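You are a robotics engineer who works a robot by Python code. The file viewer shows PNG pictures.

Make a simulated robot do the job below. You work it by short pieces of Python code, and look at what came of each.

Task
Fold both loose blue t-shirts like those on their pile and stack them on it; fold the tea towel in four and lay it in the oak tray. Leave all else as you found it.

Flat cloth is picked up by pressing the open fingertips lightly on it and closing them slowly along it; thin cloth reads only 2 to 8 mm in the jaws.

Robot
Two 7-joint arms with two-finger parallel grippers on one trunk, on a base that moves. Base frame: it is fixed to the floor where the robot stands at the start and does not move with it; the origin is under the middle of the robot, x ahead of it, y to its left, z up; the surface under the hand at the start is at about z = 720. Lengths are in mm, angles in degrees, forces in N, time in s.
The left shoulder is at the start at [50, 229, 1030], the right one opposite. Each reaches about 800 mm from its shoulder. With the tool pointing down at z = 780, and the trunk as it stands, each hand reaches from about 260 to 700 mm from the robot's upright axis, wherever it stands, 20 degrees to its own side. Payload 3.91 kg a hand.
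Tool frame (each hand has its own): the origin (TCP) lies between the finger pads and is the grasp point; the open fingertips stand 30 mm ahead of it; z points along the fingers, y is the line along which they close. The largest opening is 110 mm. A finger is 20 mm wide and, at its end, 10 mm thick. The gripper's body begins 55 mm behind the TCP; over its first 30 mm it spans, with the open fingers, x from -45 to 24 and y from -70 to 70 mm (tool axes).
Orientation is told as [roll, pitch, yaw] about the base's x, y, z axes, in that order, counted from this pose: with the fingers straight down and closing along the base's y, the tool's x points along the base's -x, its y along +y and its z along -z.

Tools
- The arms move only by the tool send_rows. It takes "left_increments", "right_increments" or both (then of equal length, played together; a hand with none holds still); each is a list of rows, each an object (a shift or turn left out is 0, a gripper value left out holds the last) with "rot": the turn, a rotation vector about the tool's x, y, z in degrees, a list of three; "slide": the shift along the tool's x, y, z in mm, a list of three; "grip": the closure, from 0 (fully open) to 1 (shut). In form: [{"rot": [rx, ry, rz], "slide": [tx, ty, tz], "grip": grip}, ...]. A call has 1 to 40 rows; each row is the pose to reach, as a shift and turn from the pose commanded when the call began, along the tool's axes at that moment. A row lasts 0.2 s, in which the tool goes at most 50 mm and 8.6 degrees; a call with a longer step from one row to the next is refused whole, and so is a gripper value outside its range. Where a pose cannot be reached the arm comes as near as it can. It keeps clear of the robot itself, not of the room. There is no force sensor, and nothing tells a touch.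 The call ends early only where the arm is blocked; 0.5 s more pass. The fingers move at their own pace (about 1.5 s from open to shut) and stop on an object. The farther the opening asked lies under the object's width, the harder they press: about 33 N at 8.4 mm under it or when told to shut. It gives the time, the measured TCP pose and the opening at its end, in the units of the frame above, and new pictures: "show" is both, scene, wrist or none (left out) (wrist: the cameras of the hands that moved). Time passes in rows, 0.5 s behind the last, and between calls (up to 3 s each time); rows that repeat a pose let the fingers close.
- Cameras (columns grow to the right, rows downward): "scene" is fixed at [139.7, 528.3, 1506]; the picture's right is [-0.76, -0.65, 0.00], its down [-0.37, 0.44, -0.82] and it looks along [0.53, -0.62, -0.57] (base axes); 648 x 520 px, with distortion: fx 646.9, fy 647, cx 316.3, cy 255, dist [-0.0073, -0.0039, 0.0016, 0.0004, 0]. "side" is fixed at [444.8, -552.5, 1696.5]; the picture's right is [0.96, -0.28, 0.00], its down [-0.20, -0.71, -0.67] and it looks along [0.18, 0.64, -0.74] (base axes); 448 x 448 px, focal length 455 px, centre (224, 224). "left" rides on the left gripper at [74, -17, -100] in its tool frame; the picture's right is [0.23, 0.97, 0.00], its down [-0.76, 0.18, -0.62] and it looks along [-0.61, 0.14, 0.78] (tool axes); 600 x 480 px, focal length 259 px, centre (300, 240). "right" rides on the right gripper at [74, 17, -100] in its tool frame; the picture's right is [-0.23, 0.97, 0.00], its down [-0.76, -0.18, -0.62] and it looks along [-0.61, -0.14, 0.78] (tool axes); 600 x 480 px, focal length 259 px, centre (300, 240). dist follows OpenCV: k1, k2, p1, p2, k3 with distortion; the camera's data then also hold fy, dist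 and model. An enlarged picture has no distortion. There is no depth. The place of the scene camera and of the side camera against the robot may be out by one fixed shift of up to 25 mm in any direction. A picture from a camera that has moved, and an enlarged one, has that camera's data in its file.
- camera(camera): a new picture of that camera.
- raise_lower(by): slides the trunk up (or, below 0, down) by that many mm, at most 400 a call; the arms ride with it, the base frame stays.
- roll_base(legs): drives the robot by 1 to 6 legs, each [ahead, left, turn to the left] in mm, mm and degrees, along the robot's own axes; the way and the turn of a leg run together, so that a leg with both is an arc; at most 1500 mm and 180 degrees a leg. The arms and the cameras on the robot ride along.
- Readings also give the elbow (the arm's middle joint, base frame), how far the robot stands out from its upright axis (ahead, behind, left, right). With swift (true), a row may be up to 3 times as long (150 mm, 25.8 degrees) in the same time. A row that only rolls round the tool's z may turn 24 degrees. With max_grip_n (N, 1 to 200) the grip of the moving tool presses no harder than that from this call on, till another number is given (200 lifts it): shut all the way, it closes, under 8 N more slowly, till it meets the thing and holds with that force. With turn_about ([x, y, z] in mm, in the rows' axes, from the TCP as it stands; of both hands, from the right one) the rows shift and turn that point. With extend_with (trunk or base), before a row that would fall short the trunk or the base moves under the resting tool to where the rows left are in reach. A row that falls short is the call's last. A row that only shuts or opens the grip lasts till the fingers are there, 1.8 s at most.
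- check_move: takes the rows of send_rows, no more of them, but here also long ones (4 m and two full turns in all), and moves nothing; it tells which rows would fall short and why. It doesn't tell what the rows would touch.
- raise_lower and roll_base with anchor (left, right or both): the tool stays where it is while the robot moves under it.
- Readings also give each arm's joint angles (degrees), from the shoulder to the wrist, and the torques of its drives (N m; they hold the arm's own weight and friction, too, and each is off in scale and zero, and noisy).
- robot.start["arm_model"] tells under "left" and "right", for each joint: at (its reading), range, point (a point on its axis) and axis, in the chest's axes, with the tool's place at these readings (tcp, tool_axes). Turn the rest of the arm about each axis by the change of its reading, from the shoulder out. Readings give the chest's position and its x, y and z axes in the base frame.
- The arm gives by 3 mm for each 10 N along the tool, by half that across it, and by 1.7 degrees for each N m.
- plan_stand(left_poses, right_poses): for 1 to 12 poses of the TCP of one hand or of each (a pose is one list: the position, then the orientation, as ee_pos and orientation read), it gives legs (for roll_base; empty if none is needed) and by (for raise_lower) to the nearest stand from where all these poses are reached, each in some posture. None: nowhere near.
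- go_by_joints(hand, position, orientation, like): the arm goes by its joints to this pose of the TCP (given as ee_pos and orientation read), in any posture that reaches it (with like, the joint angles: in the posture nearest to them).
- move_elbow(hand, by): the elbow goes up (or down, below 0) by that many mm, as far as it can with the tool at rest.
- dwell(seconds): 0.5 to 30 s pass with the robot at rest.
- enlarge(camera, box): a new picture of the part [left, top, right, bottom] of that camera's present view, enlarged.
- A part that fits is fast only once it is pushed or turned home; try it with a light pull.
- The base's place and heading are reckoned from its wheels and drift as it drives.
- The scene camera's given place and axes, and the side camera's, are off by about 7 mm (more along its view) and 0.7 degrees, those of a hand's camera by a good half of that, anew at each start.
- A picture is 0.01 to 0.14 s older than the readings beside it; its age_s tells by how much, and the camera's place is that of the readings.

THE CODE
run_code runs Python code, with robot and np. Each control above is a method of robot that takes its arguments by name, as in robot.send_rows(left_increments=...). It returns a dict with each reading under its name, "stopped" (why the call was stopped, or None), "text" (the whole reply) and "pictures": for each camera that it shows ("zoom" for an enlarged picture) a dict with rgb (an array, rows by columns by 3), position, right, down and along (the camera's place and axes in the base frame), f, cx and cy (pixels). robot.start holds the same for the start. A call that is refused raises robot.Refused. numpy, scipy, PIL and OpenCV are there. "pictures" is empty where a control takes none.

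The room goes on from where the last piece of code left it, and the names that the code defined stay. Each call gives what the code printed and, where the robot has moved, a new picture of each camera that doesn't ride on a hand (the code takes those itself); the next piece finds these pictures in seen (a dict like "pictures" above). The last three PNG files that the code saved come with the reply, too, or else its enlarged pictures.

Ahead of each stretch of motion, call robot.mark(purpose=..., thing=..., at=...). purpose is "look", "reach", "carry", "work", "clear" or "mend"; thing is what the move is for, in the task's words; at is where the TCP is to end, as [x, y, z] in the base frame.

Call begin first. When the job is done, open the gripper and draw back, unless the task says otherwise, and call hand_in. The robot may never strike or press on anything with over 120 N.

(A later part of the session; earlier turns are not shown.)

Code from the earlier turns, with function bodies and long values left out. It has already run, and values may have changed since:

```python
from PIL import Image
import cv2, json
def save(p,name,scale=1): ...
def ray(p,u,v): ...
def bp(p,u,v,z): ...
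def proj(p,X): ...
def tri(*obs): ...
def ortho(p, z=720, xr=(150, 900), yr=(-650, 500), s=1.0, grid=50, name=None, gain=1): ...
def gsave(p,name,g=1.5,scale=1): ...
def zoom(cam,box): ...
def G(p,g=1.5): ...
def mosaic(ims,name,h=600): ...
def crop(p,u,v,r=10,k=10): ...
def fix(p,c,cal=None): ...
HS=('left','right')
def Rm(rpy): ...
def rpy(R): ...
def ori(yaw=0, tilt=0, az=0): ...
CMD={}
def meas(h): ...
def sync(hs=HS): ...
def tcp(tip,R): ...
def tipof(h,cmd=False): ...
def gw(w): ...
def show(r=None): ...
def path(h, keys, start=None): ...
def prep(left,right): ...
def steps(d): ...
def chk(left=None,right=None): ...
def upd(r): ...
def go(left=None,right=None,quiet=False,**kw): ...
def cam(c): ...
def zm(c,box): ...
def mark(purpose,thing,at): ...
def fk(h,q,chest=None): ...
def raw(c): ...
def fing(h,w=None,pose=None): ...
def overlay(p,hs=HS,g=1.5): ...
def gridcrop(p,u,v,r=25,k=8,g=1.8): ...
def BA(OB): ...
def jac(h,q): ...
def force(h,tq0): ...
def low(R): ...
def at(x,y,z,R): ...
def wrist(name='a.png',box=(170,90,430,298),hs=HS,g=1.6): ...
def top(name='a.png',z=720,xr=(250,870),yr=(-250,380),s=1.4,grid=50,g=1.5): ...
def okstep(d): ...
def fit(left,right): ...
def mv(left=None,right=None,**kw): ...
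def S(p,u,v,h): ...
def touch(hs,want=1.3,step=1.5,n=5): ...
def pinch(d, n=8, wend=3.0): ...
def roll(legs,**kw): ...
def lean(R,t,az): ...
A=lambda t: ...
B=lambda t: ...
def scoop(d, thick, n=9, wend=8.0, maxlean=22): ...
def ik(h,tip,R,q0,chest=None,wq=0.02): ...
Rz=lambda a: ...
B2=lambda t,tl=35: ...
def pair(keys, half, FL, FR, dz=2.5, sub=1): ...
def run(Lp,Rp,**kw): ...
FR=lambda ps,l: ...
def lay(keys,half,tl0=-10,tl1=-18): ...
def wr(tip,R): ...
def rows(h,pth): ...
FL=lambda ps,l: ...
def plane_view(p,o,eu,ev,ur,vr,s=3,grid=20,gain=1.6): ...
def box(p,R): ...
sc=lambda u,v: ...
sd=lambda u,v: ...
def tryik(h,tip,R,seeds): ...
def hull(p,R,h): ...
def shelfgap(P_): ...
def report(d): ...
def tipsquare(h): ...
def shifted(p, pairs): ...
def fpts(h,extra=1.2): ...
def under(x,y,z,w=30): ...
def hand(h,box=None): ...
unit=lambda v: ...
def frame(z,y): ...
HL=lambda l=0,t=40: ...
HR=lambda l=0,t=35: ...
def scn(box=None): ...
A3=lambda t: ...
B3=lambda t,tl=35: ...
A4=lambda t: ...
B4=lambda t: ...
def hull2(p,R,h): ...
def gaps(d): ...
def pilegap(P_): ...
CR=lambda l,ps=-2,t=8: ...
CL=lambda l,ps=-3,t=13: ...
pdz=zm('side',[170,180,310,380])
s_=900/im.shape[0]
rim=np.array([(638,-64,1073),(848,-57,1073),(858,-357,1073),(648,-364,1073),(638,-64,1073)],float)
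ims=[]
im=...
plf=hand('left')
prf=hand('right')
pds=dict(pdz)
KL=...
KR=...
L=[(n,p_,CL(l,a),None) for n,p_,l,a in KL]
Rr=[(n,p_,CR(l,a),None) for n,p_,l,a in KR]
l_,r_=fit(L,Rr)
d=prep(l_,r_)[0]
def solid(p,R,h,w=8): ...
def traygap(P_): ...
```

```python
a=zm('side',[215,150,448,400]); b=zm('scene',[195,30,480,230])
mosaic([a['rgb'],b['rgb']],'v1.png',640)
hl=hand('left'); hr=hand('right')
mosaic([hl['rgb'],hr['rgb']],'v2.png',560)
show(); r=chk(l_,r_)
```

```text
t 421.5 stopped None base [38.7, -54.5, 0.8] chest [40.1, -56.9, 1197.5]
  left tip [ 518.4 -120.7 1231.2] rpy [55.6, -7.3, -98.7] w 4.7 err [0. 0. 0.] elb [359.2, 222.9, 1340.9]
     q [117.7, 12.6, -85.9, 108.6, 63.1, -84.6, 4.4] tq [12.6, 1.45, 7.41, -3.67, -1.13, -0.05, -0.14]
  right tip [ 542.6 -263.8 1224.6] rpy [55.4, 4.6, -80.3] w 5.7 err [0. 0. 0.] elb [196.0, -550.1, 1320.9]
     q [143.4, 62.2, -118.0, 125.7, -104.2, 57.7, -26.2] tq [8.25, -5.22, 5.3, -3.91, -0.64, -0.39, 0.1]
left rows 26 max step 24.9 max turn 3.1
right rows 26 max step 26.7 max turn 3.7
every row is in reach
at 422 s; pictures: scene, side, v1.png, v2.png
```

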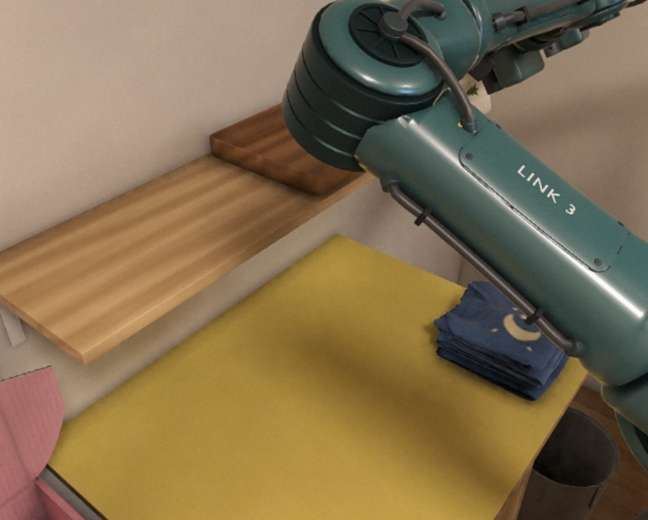

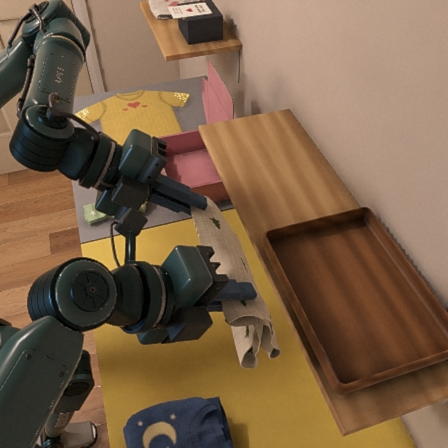

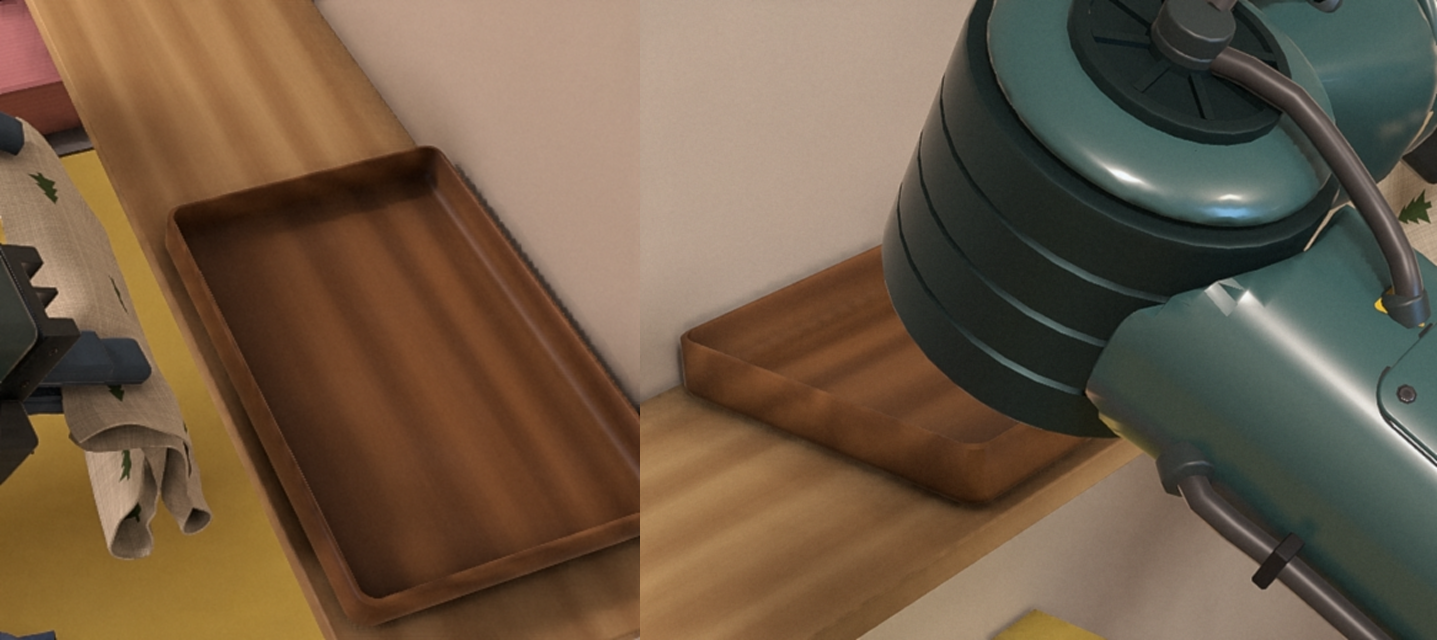

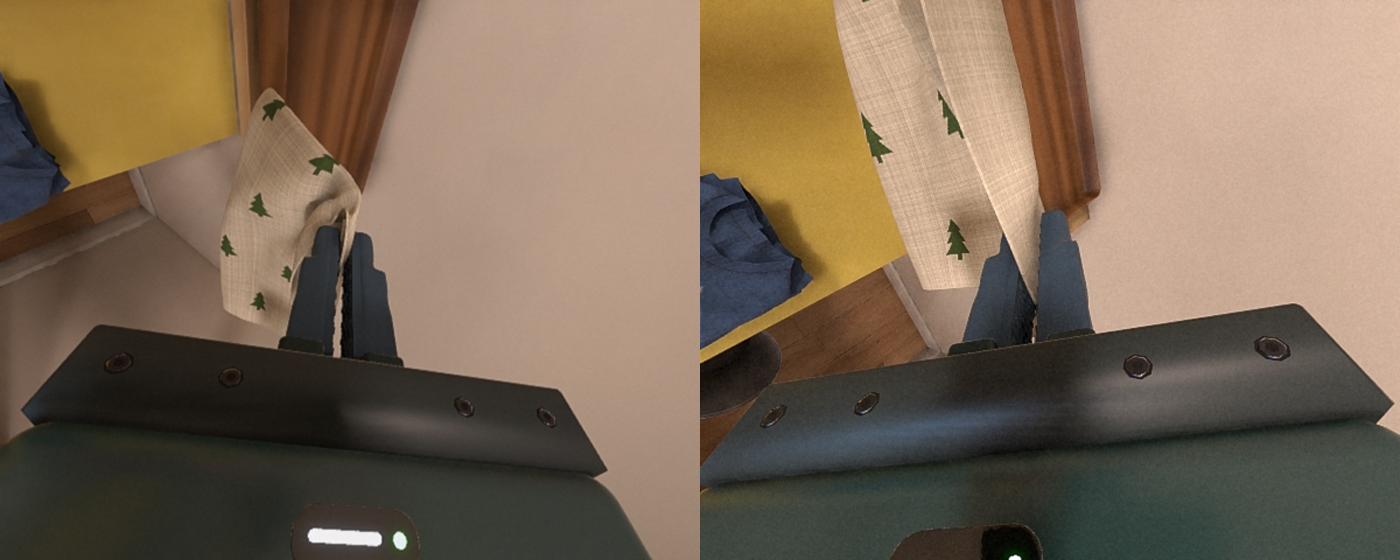

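```python
d,n=prep(l_,r_)
DL,DR=d['left'],d['right']
mark("carry","folded tea towel into the oak tray",DL[-1][0])
go(DL[:15],DR[:15])
a=zm('side',[255,175,448,400]); b=zm('scene',[195,30,480,230])
mosaic([a['rgb'],b['rgb']],'v1.png',640)
hl=hand('left'); hr=hand('right')
mosaic([hl['rgb'],hr['rgb']],'v2.png',560)
```

```text
t 426.3 stopped None base [38.9, -54.7, 0.8] chest [40.0, -56.6, 1197.5]
  left tip [ 772.5 -122.9 1148.9] rpy [58.6, -6.8, -88.4] w 4.4 err [-0.4  0.2  0.9] elb [389.1, 113.2, 1248.9]
     q [100.0, -7.8, -95.7, 45.9, 51.0, -58.2, -16.9] tq [18.94, 0.81, 5.87, -1.94, -0.86, 0.34, -0.13]
  right tip [ 821.9 -258.  1152.6] rpy [63.2, 3.7, -69.2] w 5.7 err [-0.1  0.2  0.6] elb [358.0, -435.1, 1254.0]
     q [103.1, 32.8, -106.0, 57.6, -77.6, 25.4, -84.1] tq [17.0, -1.6, 5.52, -2.29, -0.04, -0.8, 0.17]
at 426 s; pictures: scene, side, v1.png, v2.png
```

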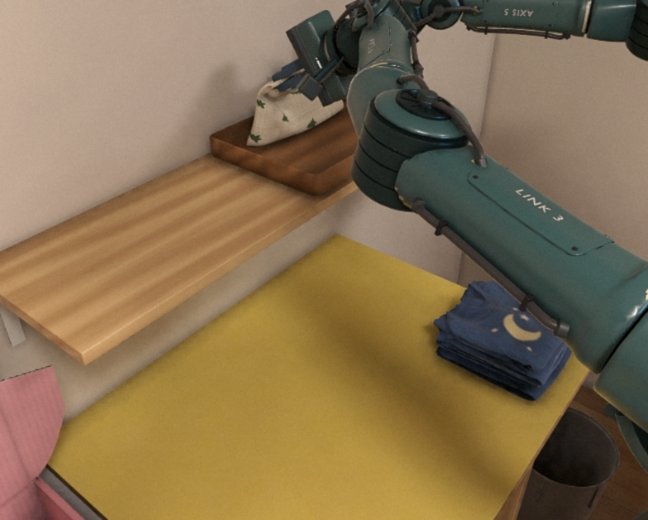

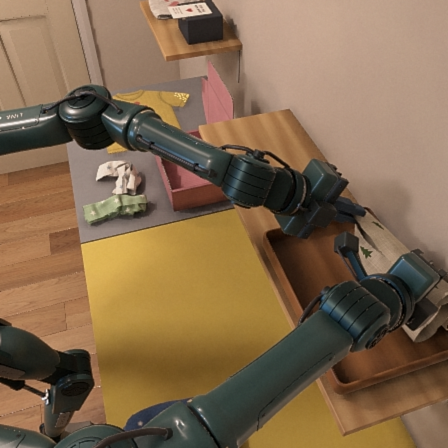

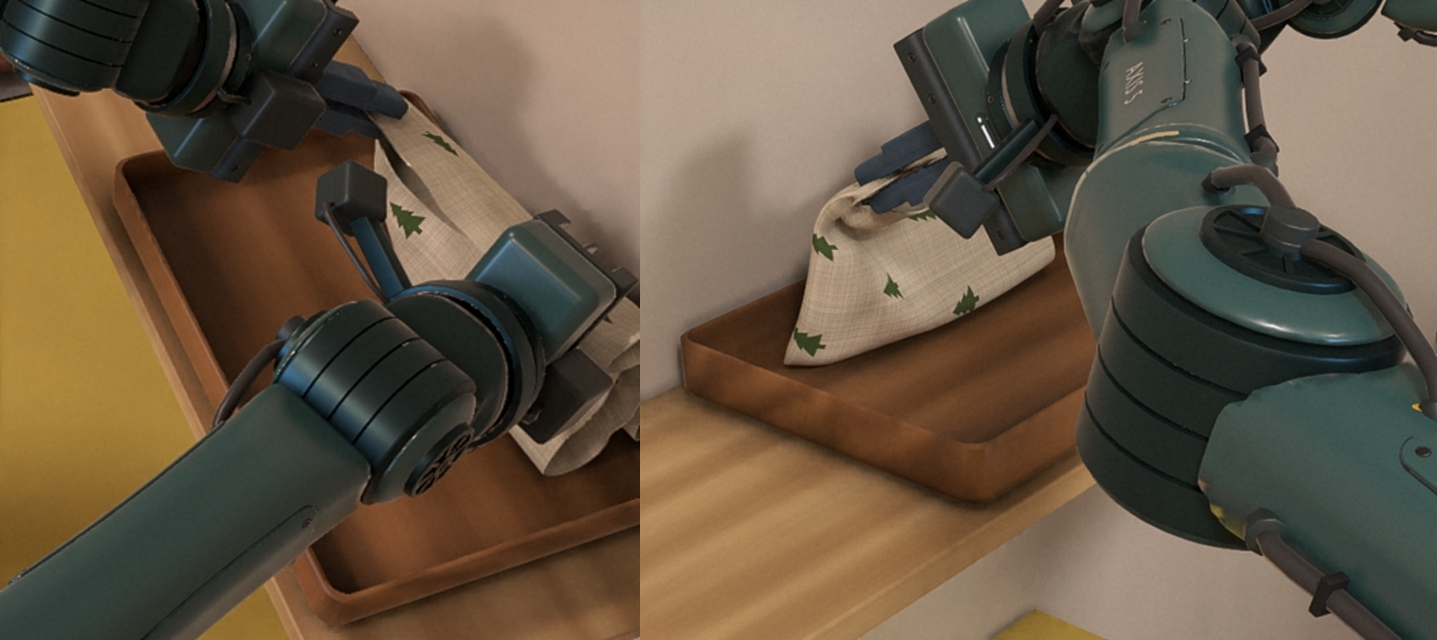

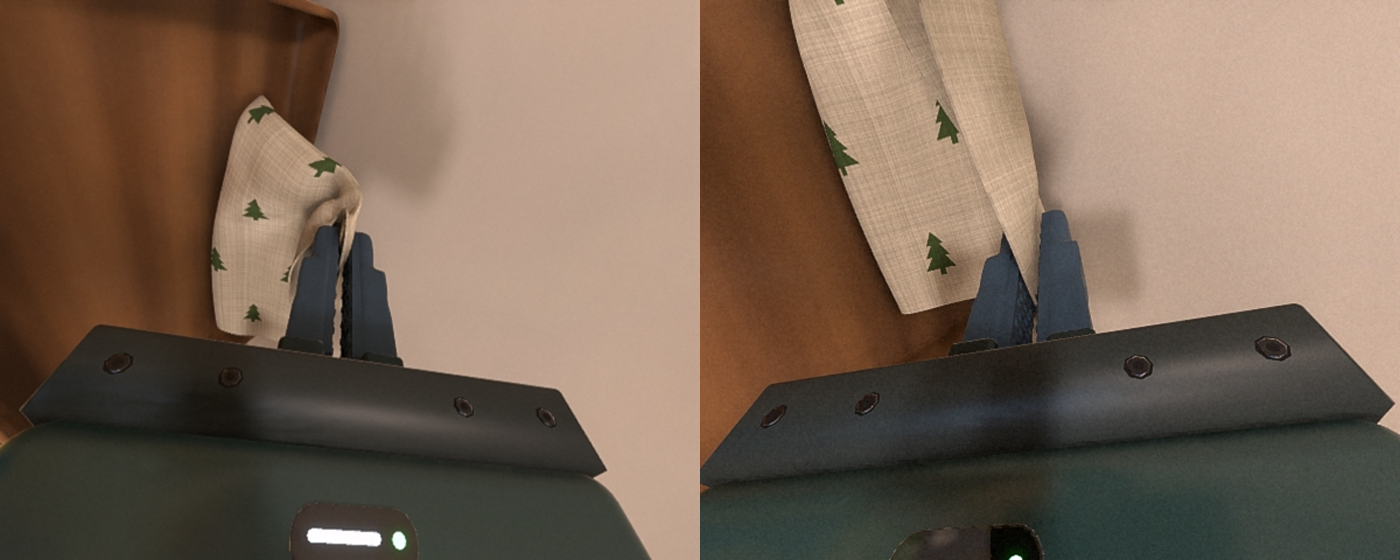

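```python
print(a['rgb'].shape,b['rgb'].shape,hl['rgb'].shape)
sa=a['rgb'].shape[0]/640; sb=b['rgb'].shape[0]/640; sh=480/560
wa=int(a['rgb'].shape[1]*640/a['rgb'].shape[0]); print(wa)
zr=hand('right',[0,0,360,300]); zl=hand('left',[120,0,380,320])
mosaic([G(zl,0.8) if not isinstance(G(zl,0.8),dict) else G(zl,0.8)['rgb'],G(zr,0.8) if not isinstance(G(zr,0.8),dict) else G(zr,0.8)['rgb']],'v2.png',700)
```

```text
(448, 448, 3) (520, 648, 3) (480, 600, 3)
640
at 426 s; pictures: v2.png
```

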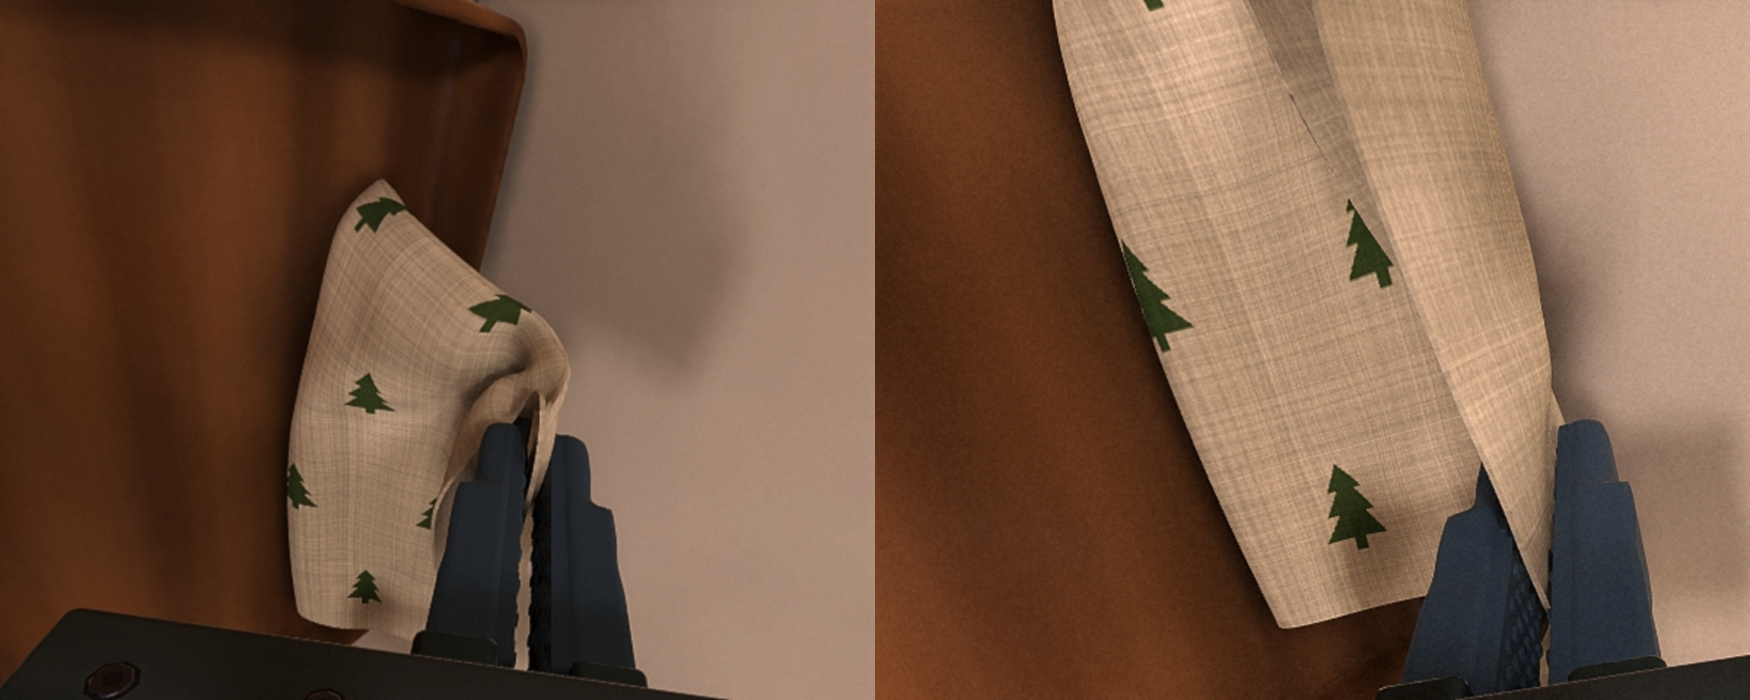

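```python
print('left corner',tri((hl,262*sh,96*sh),(b,(787-640)*sb,365*sb)), bp(hl,262*sh,96*sh,1038).round())
print('right near corner',tri((hr,(903-700)*sh,313*sh),(a,548*sa,475*sa)), bp(hr,(903-700)*sh,313*sh,1045).round(), bp(hl,218*sh,333*sh,1038).round())
for u,v in ((262,96),(237,130),(220,190),(212,250),(218,333)): print('L',bp(hl,u*sh,v*sh,1042).round())
for u,v in ((790,5),(810,90),(840,170),(903,313)): print('R',bp(hr,(u-700)*sh,v*sh,1048).round())
a2=zm('side',[380,280,448,360]); mosaic([a2['rgb']],'v1.png',800)
```

```text
left corner (array([ 788.2,  -79.9, 1069.3]), [3.6, 3.6]) [ 827.  -91. 1038.]
right near corner (array([ 813.3, -313.7, 1036.3]), [5.5, 5.5]) [ 815. -311. 1045.] [ 809. -330. 1038.]
L [ 823.  -89. 1042.]
L [ 805. -110. 1042.]
L [ 795. -150. 1042.]
L [ 791. -201. 1042.]
L [ 805. -322. 1042.]
R [ 801. -147. 1048.]
R [ 798. -182. 1048.]
R [ 801. -220. 1048.]
R [ 813. -310. 1048.]
at 426 s; pictures: v1.png
```

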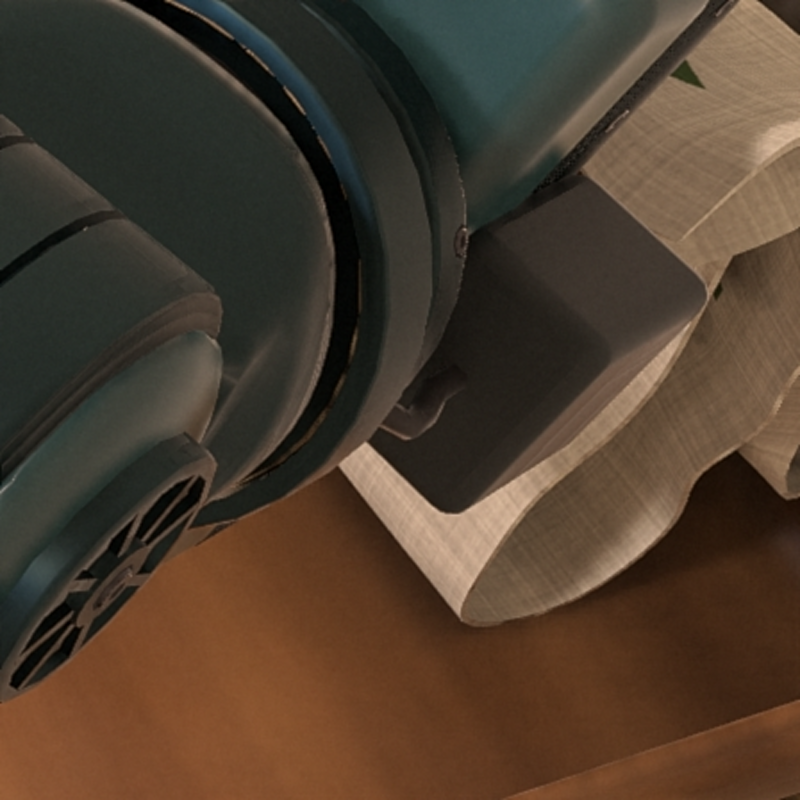

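```python
L_=lambda u,v:(hl,u*sh,v*sh); R_=lambda u,v:(hr,(u-700)*sh,v*sh); S_=lambda u,v:(b,(u-640)*sb,v*sb); D_=lambda u,v:(a,u*sa,v*sa)
print('mid bottom tree',tri(L_(219,260),R_(843,150)),tri(L_(219,260),S_(967,300)),tri(R_(843,150),S_(967,300)))
print('tree2',tri(L_(255,210),S_(892,287)),tri(L_(255,210),D_(408,218)),tri(S_(892,287),D_(408,218)))
print('corner tree',tri(L_(259,115),S_(808,343)))
print('tree4',tri(L_(253,314),R_(940,254)))
print('tree5',tri(L_(287,275),R_(947,122)))
print('tree up left',tri(L_(322,167),S_(823,247)))
# far-left tray corner for the scene camera's offset
print('tray far-left corner',tri(L_(337,22),S_(683,330)))
for K in ([(3,(797,-124,1151),CL(60,12),None)],[(3,(797,-124,1151),CL(64,12),None)]):
    l2,r2=fit(K,[(3,(828,-258,1154),CR(63,14),None)]); chk(l2,r2); d2,_=prep(l2,r2); print(gaps(d2))
```

```text
mid bottom tree (array([ 800.3, -211.1, 1047.1]), [5.0, 5.0]) (array([ 769.3, -194.5, 1068.6]), [10.7, 10.7]) (array([ 786.4, -216.8, 1064.9]), [9.9, 9.9])
tree2 (array([ 732.6, -101.6, 1122.8]), [5.7, 5.7]) (array([ 799.8, -151.5, 1068.5]), [1.4, 1.4]) (array([ 786.8, -164.4, 1085.4]), [1.4, 1.4])
corner tree (array([ 772.2,  -82.2, 1085.2]), [2.5, 2.5])
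tree4 (array([ 824.3, -274.6, 1074. ]), [6.4, 6.4])
tree5 (array([ 827. , -204.7, 1098.6]), [6.6, 6.6])
tree up left (array([ 744.3,  -73. , 1145.5]), [1.6, 1.6])
tray far-left corner (array([ 816.9,  -38.9, 1090.1]), [2.5, 2.5])
left rows 3 max step 11.4 max turn 0.9
right rows 3 max step 3.0 max turn 0.0
every row is in reach
gap [21, 18, 18]
None
left rows 3 max step 11.0 max turn 2.5
right rows 3 max step 3.0 max turn 0.0
every row is in reach
gap [22, 20, 21]
None
at 426 s; pictures: scene, side
```

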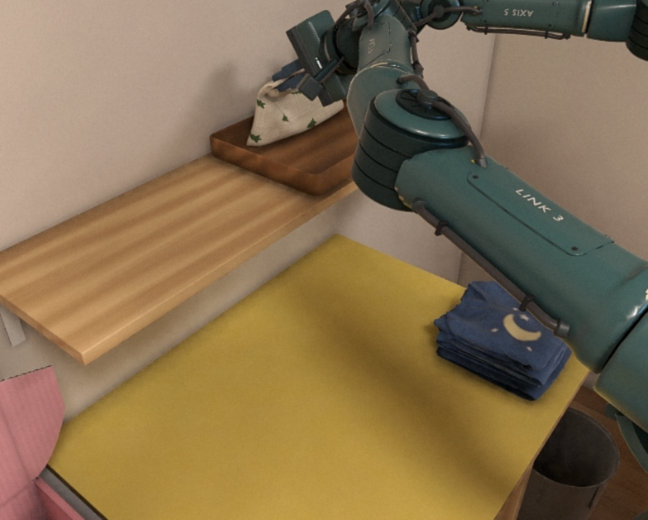

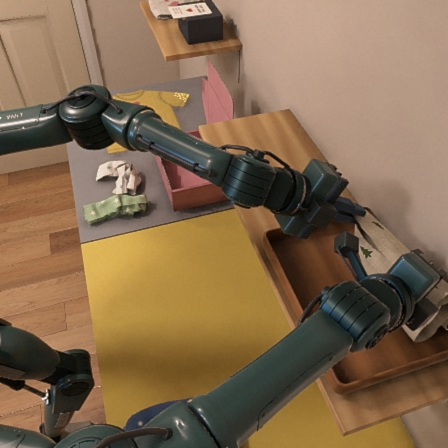

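```python
KL=[(3,(792,-124,1149),60,12),(6,(775,-123,1122),53,10),(9,(742,-121,1090),45,6),(12,(714,-120,1063),37,3),(14,(699,-120,1049),33,2)]
KR=[(3,(826,-258,1153),63,14),(6,(795,-261,1141),56,11),(9,(756,-262,1106),46,7),(12,(724,-262,1073),37,4),(14,(709,-262,1057),33,3)]
l_,r_=fit([(n,p,CL(l,ps),None) for n,p,l,ps in KL],[(n,p,CR(l,ps),None) for n,p,l,ps in KR])
r=chk(l_,r_); d,n=prep(l_,r_); gaps(d)
tg={h:[round(traygap(solid(p,R,h,6))) for p,R,g in v] for h,v in d.items()}; print(tg)
DL,DR=d['left'],d['right']
if 'every row' in r['text'] and min(tg['left']+tg['right'])>=7:
    mark("carry","folded tea towel into the oak tray",DL[-1][0])
    go(DL[:9],DR[:9])
    a=zm('side',[255,175,448,400]); b=zm('scene',[195,30,480,230])
    mosaic([a['rgb'],b['rgb']],'v1.png',640)
    hl=hand('left'); hr=hand('right')
    mosaic([hl['rgb'],hr['rgb']],'v2.png',560)
```

```text
left rows 14 max step 15.0 max turn 3.0
right rows 14 max step 17.2 max turn 3.7
every row is in reach
gap [21, 19, 19, 20, 23, 28, 30, 29, 28, 27, 26, 25, 25, 25]
{'left': [58, 54, 49, 51, 52, 42, 33, 25, 20, 20, 22, 23, 16, 10], 'right': [21, 19, 18, 23, 34, 47, 49, 43, 34, 28, 25, 27, 25, 19]}
t 429.2 stopped None base [38.9, -54.7, 0.8] chest [40.0, -56.6, 1197.7]
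  left tip [ 741.8 -120.8 1091.2] rpy [45.8, -9.3, -93.4] w 4.4 err [-0.2  0.2  1.1] elb [396.1, 146.0, 1232.0]
     q [96.6, -1.6, -92.8, 53.5, 62.2, -58.8, -25.3] tq [18.82, 0.52, 6.46, -1.3, -0.69, 0.42, -0.1]
  right tip [ 755.8 -262.1 1106.8] rpy [46.2, 5.2, -77.4] w 5.7 err [-0.2  0.   0.9] elb [339.0, -448.9, 1290.9]
     q [112.7, 35.4, -118.3, 72.2, -83.9, 37.8, -60.6] tq [15.87, -2.05, 5.72, -3.33, -0.16, -0.57, 0.13]
at 429 s; pictures: scene, side, v1.png, v2.png
```

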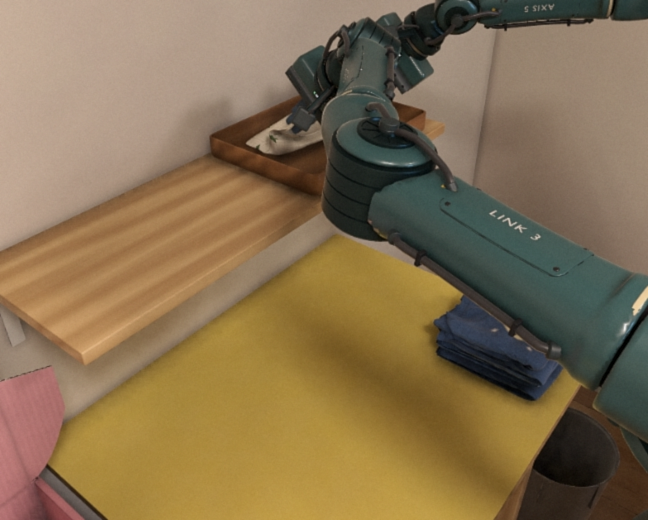

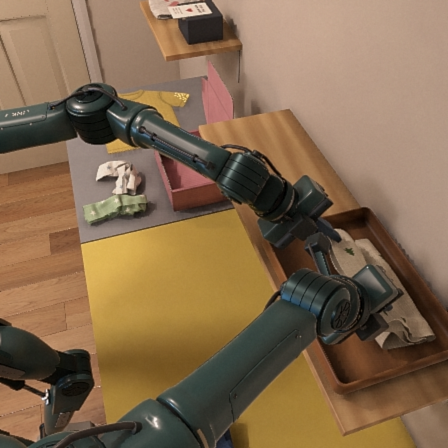

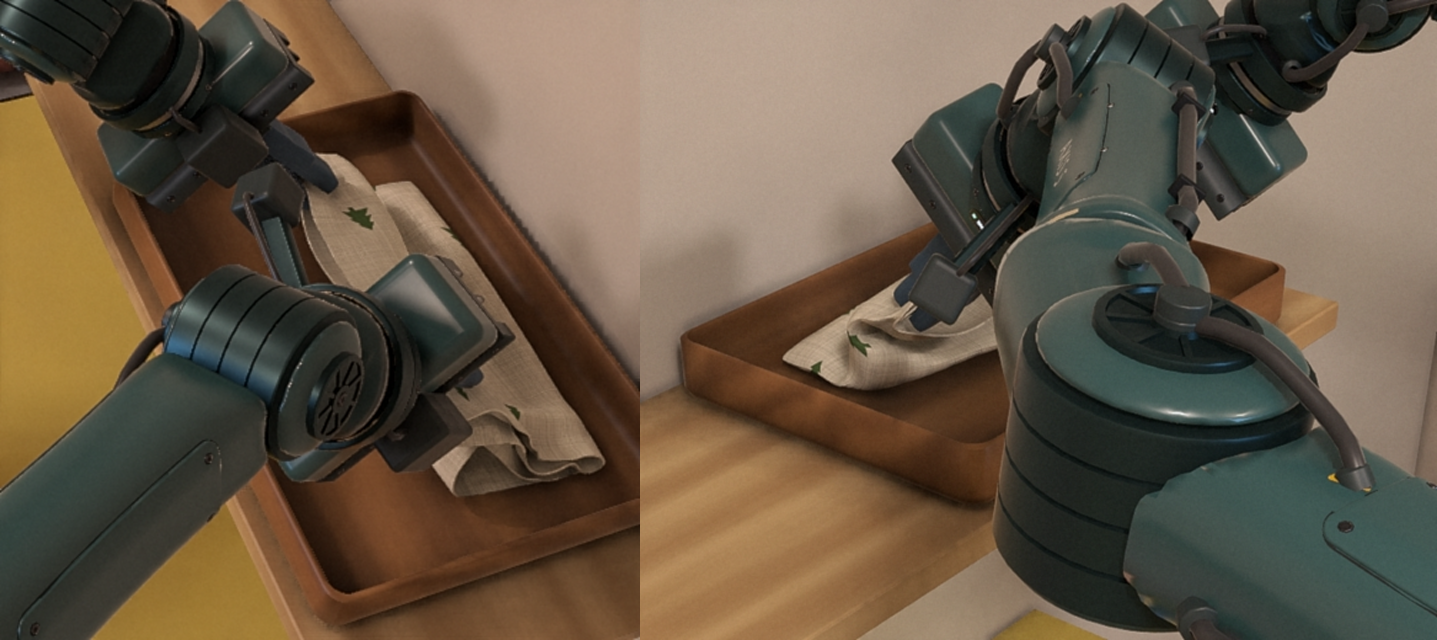

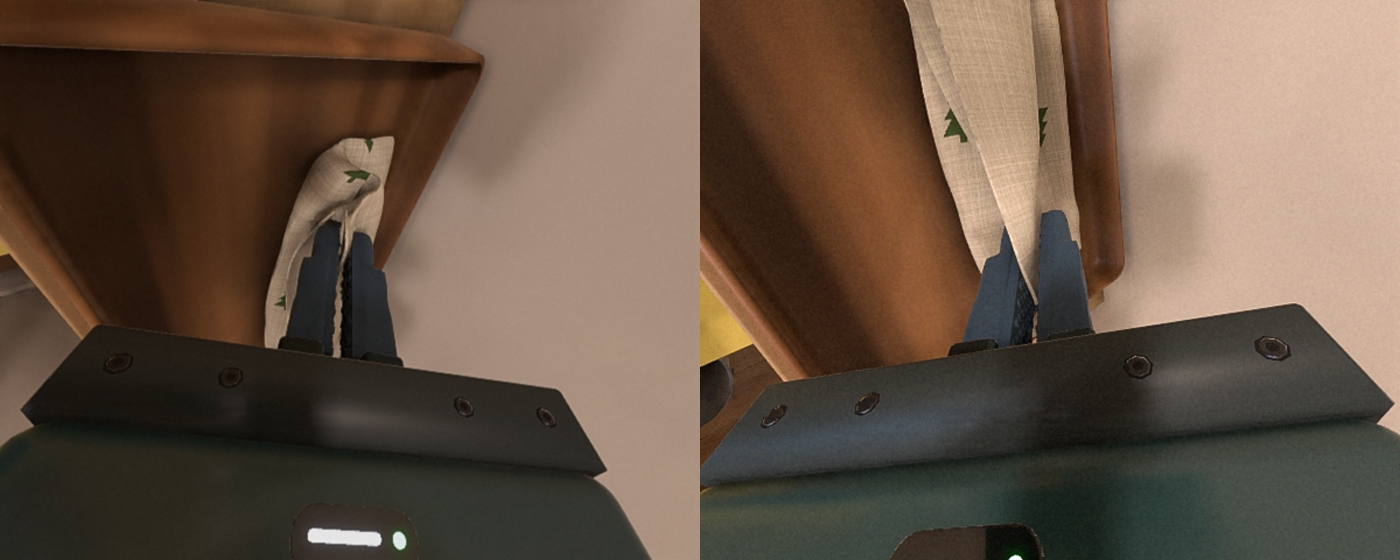

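```python
a2=zm('side',[368,288,448,360]); b2=zm('scene',[238,105,330,170])
mosaic([G(a2,0.8),G(b2,0.8)],'v1.png',720)
zr=hand('right',[100,0,400,300]); zl=hand('left',[170,70,400,320])
mosaic([G(zl,0.8),G(zr,0.8)],'v2.png',700)
print('side near loop',bp(a,456*sa,496*sa,1042).round(),'far',bp(a,603*sa,466*sa,1048).round(), 'left far', bp(a,405*sa,182*sa,1046).round())
print('left corner',bp(hl,392*sh,137*sh,1042).round())
for u,v in ((340,140),(300,195),(275,260),(265,320)): print('L',bp(hl,u*sh,v*sh,1046).round())
for u,v in ((905,5),(925,100),(955,210),(980,270),(1060,20),(1075,200)): print('R',bp(hr,(u-700)*sh,v*sh,1052).round())
```

```text
side near loop [ 750. -314. 1042.] far [ 832. -322. 1048.] left far [ 823. -111. 1046.]
left corner [ 824.  -92. 1042.]
L [ 772.  -87. 1046.]
L [ 751. -118. 1046.]
L [ 741. -166. 1046.]
L [ 740. -238. 1046.]
R [ 751. -165. 1052.]
R [ 749. -201. 1052.]
R [ 749. -255. 1052.]
R [ 755. -294. 1052.]
R [ 849. -161. 1052.]
R [ 847. -271. 1052.]
at 429 s; pictures: v1.png, v2.png
```

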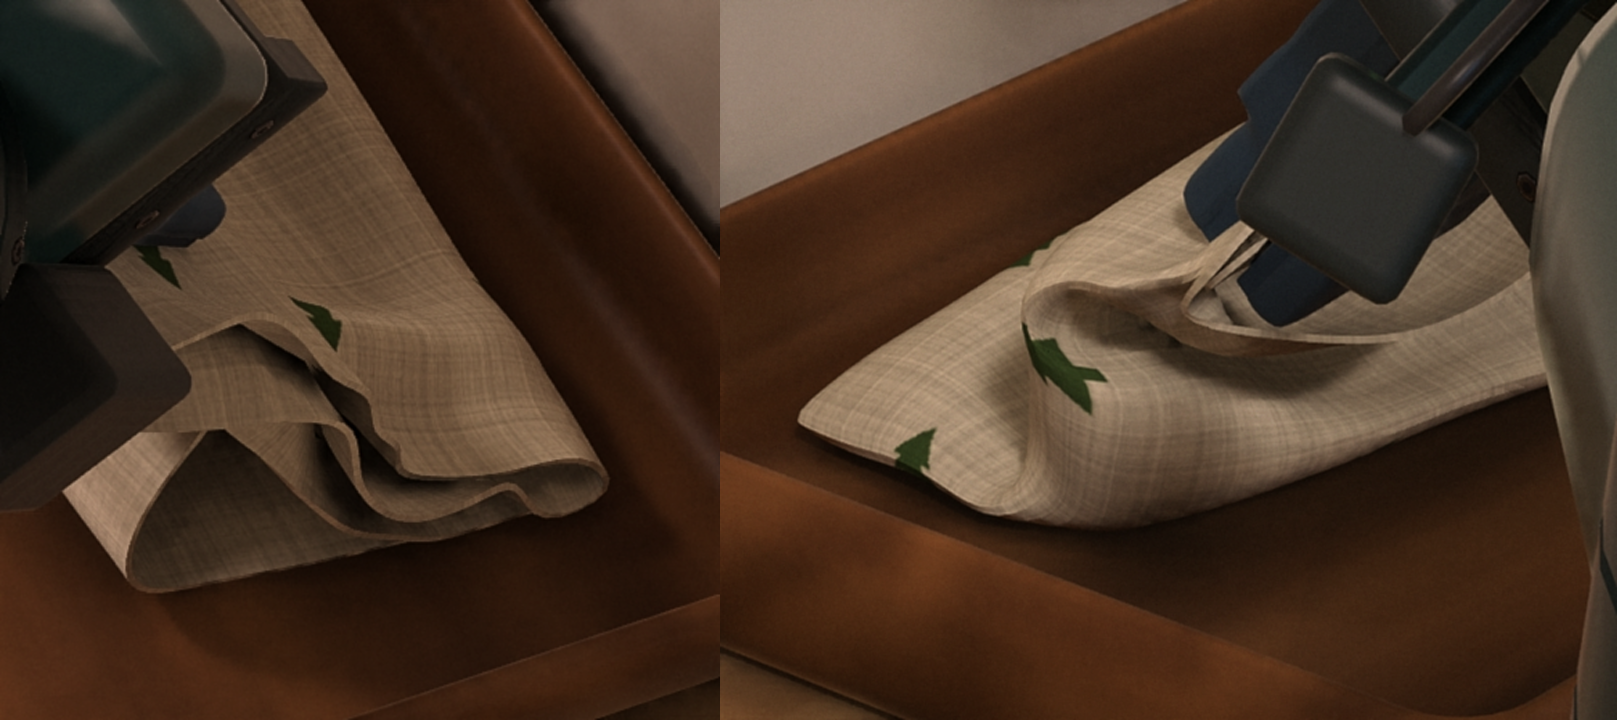

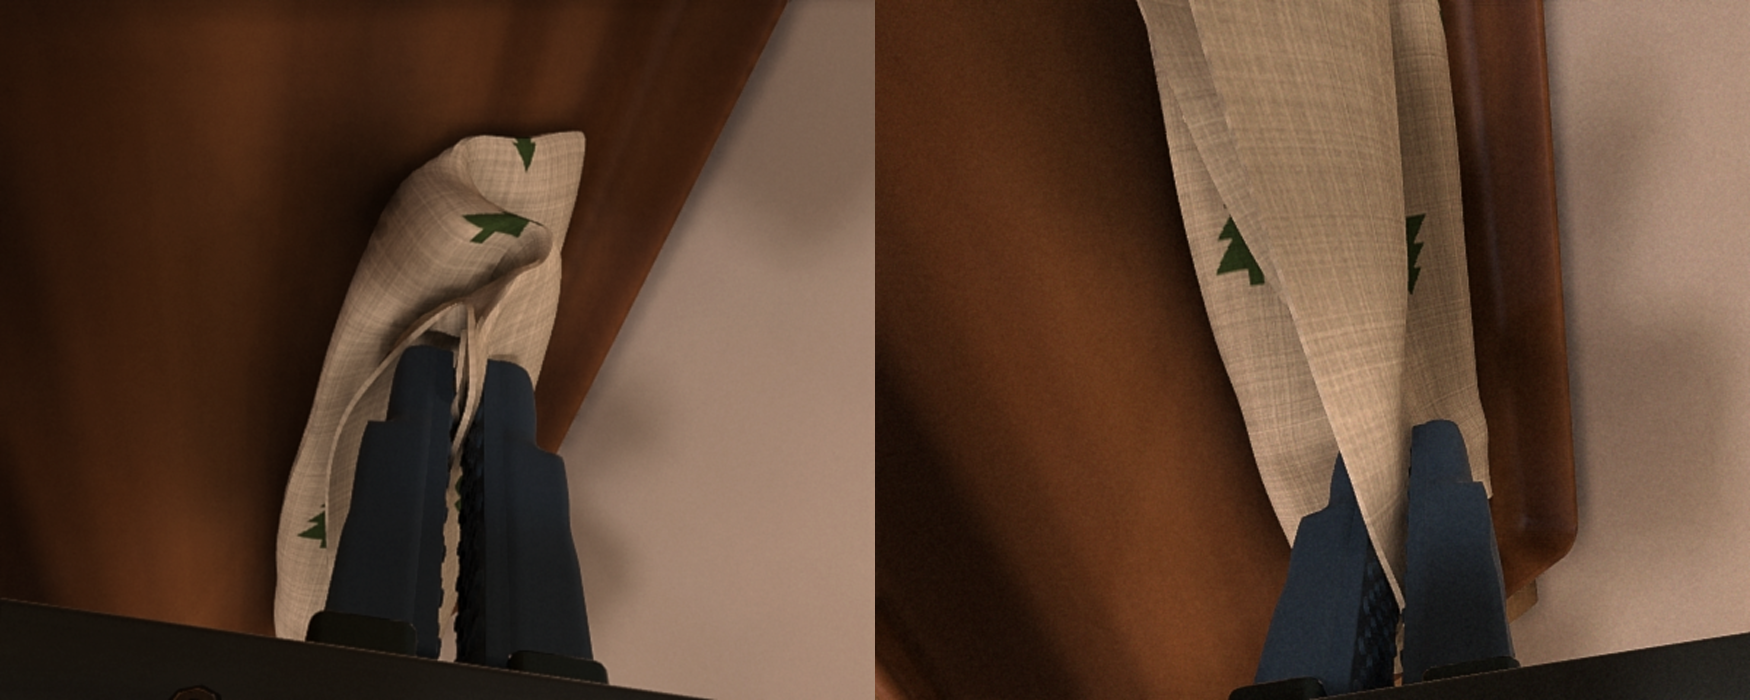

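```python
l_,r_=fit([(3,(711,-120,1066),CL(37,3),None),(5,(698,-120,1051),CL(33,2),None)],[(3,(721,-262,1076),CR(37,4),None),(5,(706,-262,1059),CR(33,3),None)])
r=chk(l_,r_); d,n=prep(l_,r_); gaps(d)
tg={h:[round(traygap(solid(p,R,h,6))) for p,R,g in v] for h,v in d.items()}; print(tg)
if 'every row' in r['text'] and min(tg['left']+tg['right'])>=7:
    mark("carry","folded tea towel into the oak tray",d['left'][-1][0])
    go(l_,r_)
    a=zm('side',[275,200,448,385]); b=zm('scene',[205,85,365,200])
    mosaic([G(a,0.8),G(b,0.8)],'v1.png',720)
    hl=hand('left'); hr=hand('right')
    mosaic([G(hl,0.8),G(hr,0.8)],'v2.png',640)
```

```text
left rows 5 max step 14.9 max turn 3.2
right rows 5 max step 17.7 max turn 3.6
every row is in reach
gap [28, 26, 25, 24, 24]
{'left': [21, 26, 26, 16, 11], 'right': [32, 28, 31, 24, 18]}
t 430.7 stopped None base [38.9, -54.7, 0.8] chest [40.0, -56.6, 1197.7]
  left tip [ 698.2 -119.9 1051.9] rpy [33.6, -10.8, -95.3] w 4.4 err [0.2 0.1 0.9] elb [397.9, 165.1, 1218.0]
     q [93.6, 1.8, -89.3, 58.7, 70.9, -64.5, -30.9] tq [18.49, 0.01, 7.11, -0.87, -0.44, 0.38, -0.11]
  right tip [ 705.6 -261.7 1060.3] rpy [33.2, 6.5, -82.7] w 5.5 err [-0.4  0.4  1.3] elb [336.1, -451.9, 1291.8]
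     q [113.5, 36.1, -120.4, 77.9, -81.4, 47.5, -54.0] tq [14.37, -1.99, 5.71, -3.09, -0.17, -0.38, 0.1]
at 431 s; pictures: scene, side, v1.png, v2.png
```

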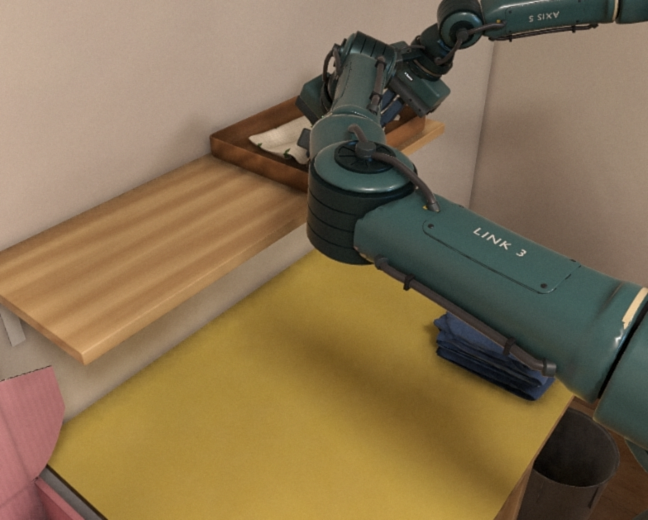

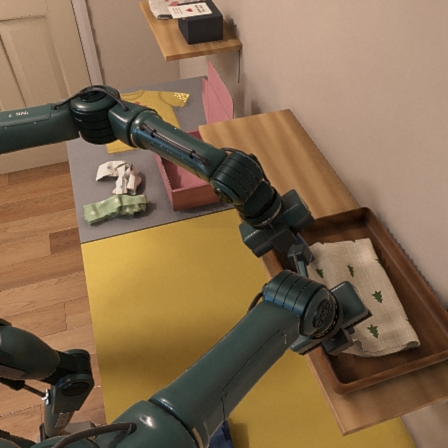

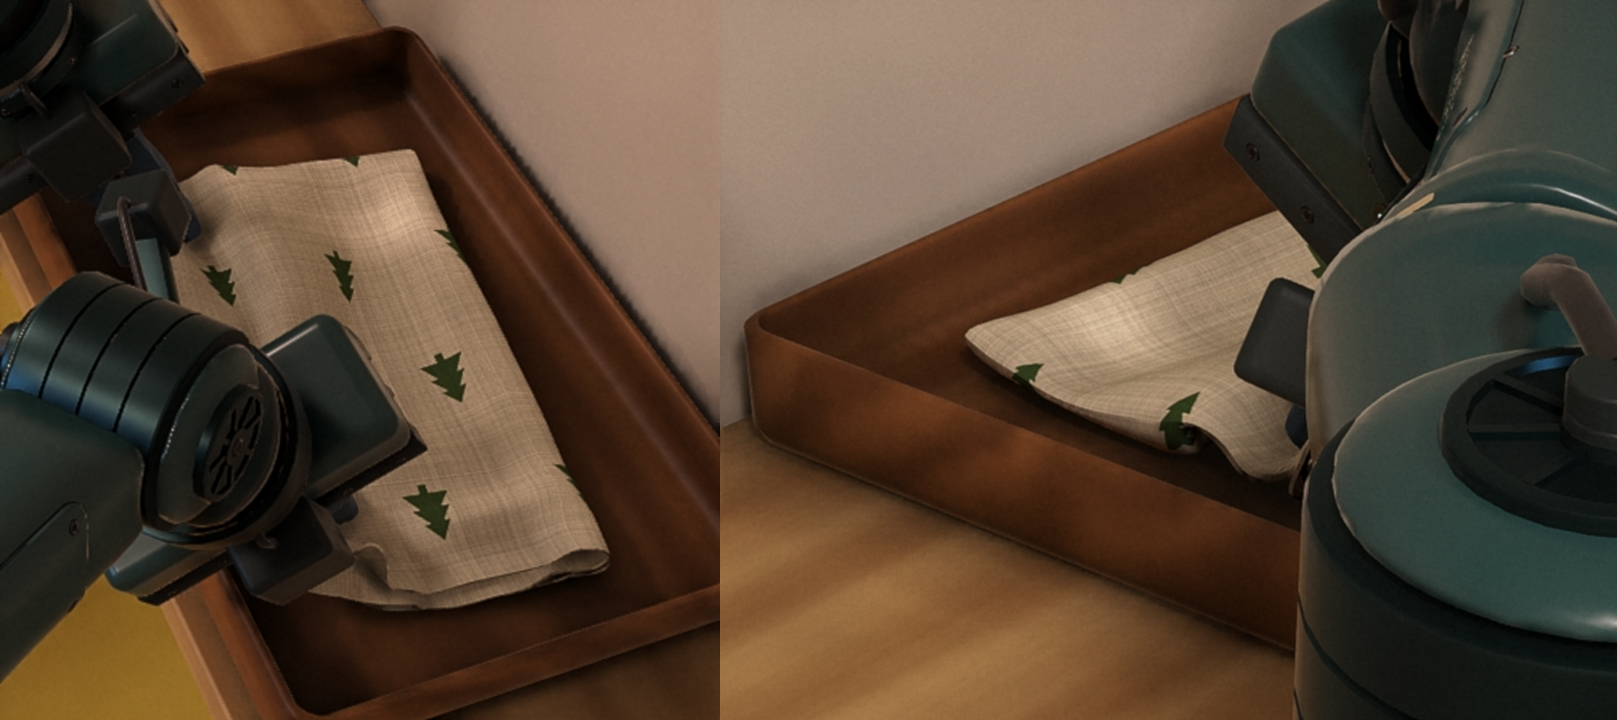

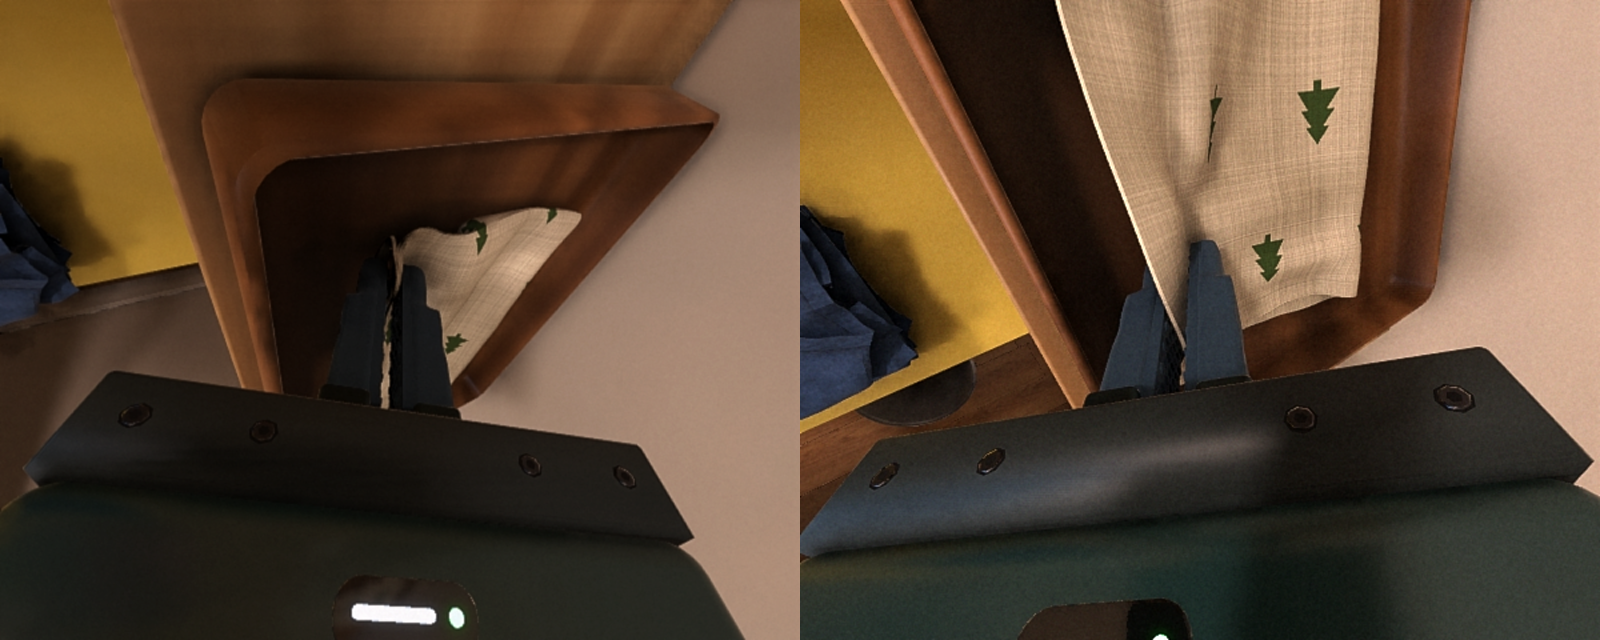

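```python
a2=zm('side',[345,305,435,375])
zr=hand('right',[150,0,450,300]); zl=hand('left',[240,130,450,320])
mosaic([G(a2,0.8)],'v1.png',720)
mosaic([G(zl,0.7),G(zr,0.8)],'v2.png',700)
sh=480/640
print('left far corner',bp(hl,581*sh,211*sh,1043).round(),'right far',bp(hr,(1357-800)*sh,297*sh,1052).round(),bp(hr,(1377-800)*sh,20*sh,1052).round())
for h in('left','right'): print(h,CMD[h][1].round(2))
```

```text
left far corner [ 833. -102. 1043.] right far [ 829. -328. 1052.] [ 835. -188. 1052.]
left [[ 0.09  0.84  0.54]
 [ 0.98  0.03 -0.21]
 [-0.19  0.54 -0.82]]
right [[-0.13  0.84  0.53]
 [ 0.98  0.04  0.17]
 [ 0.12  0.54 -0.83]]
at 431 s; pictures: v1.png, v2.png
```

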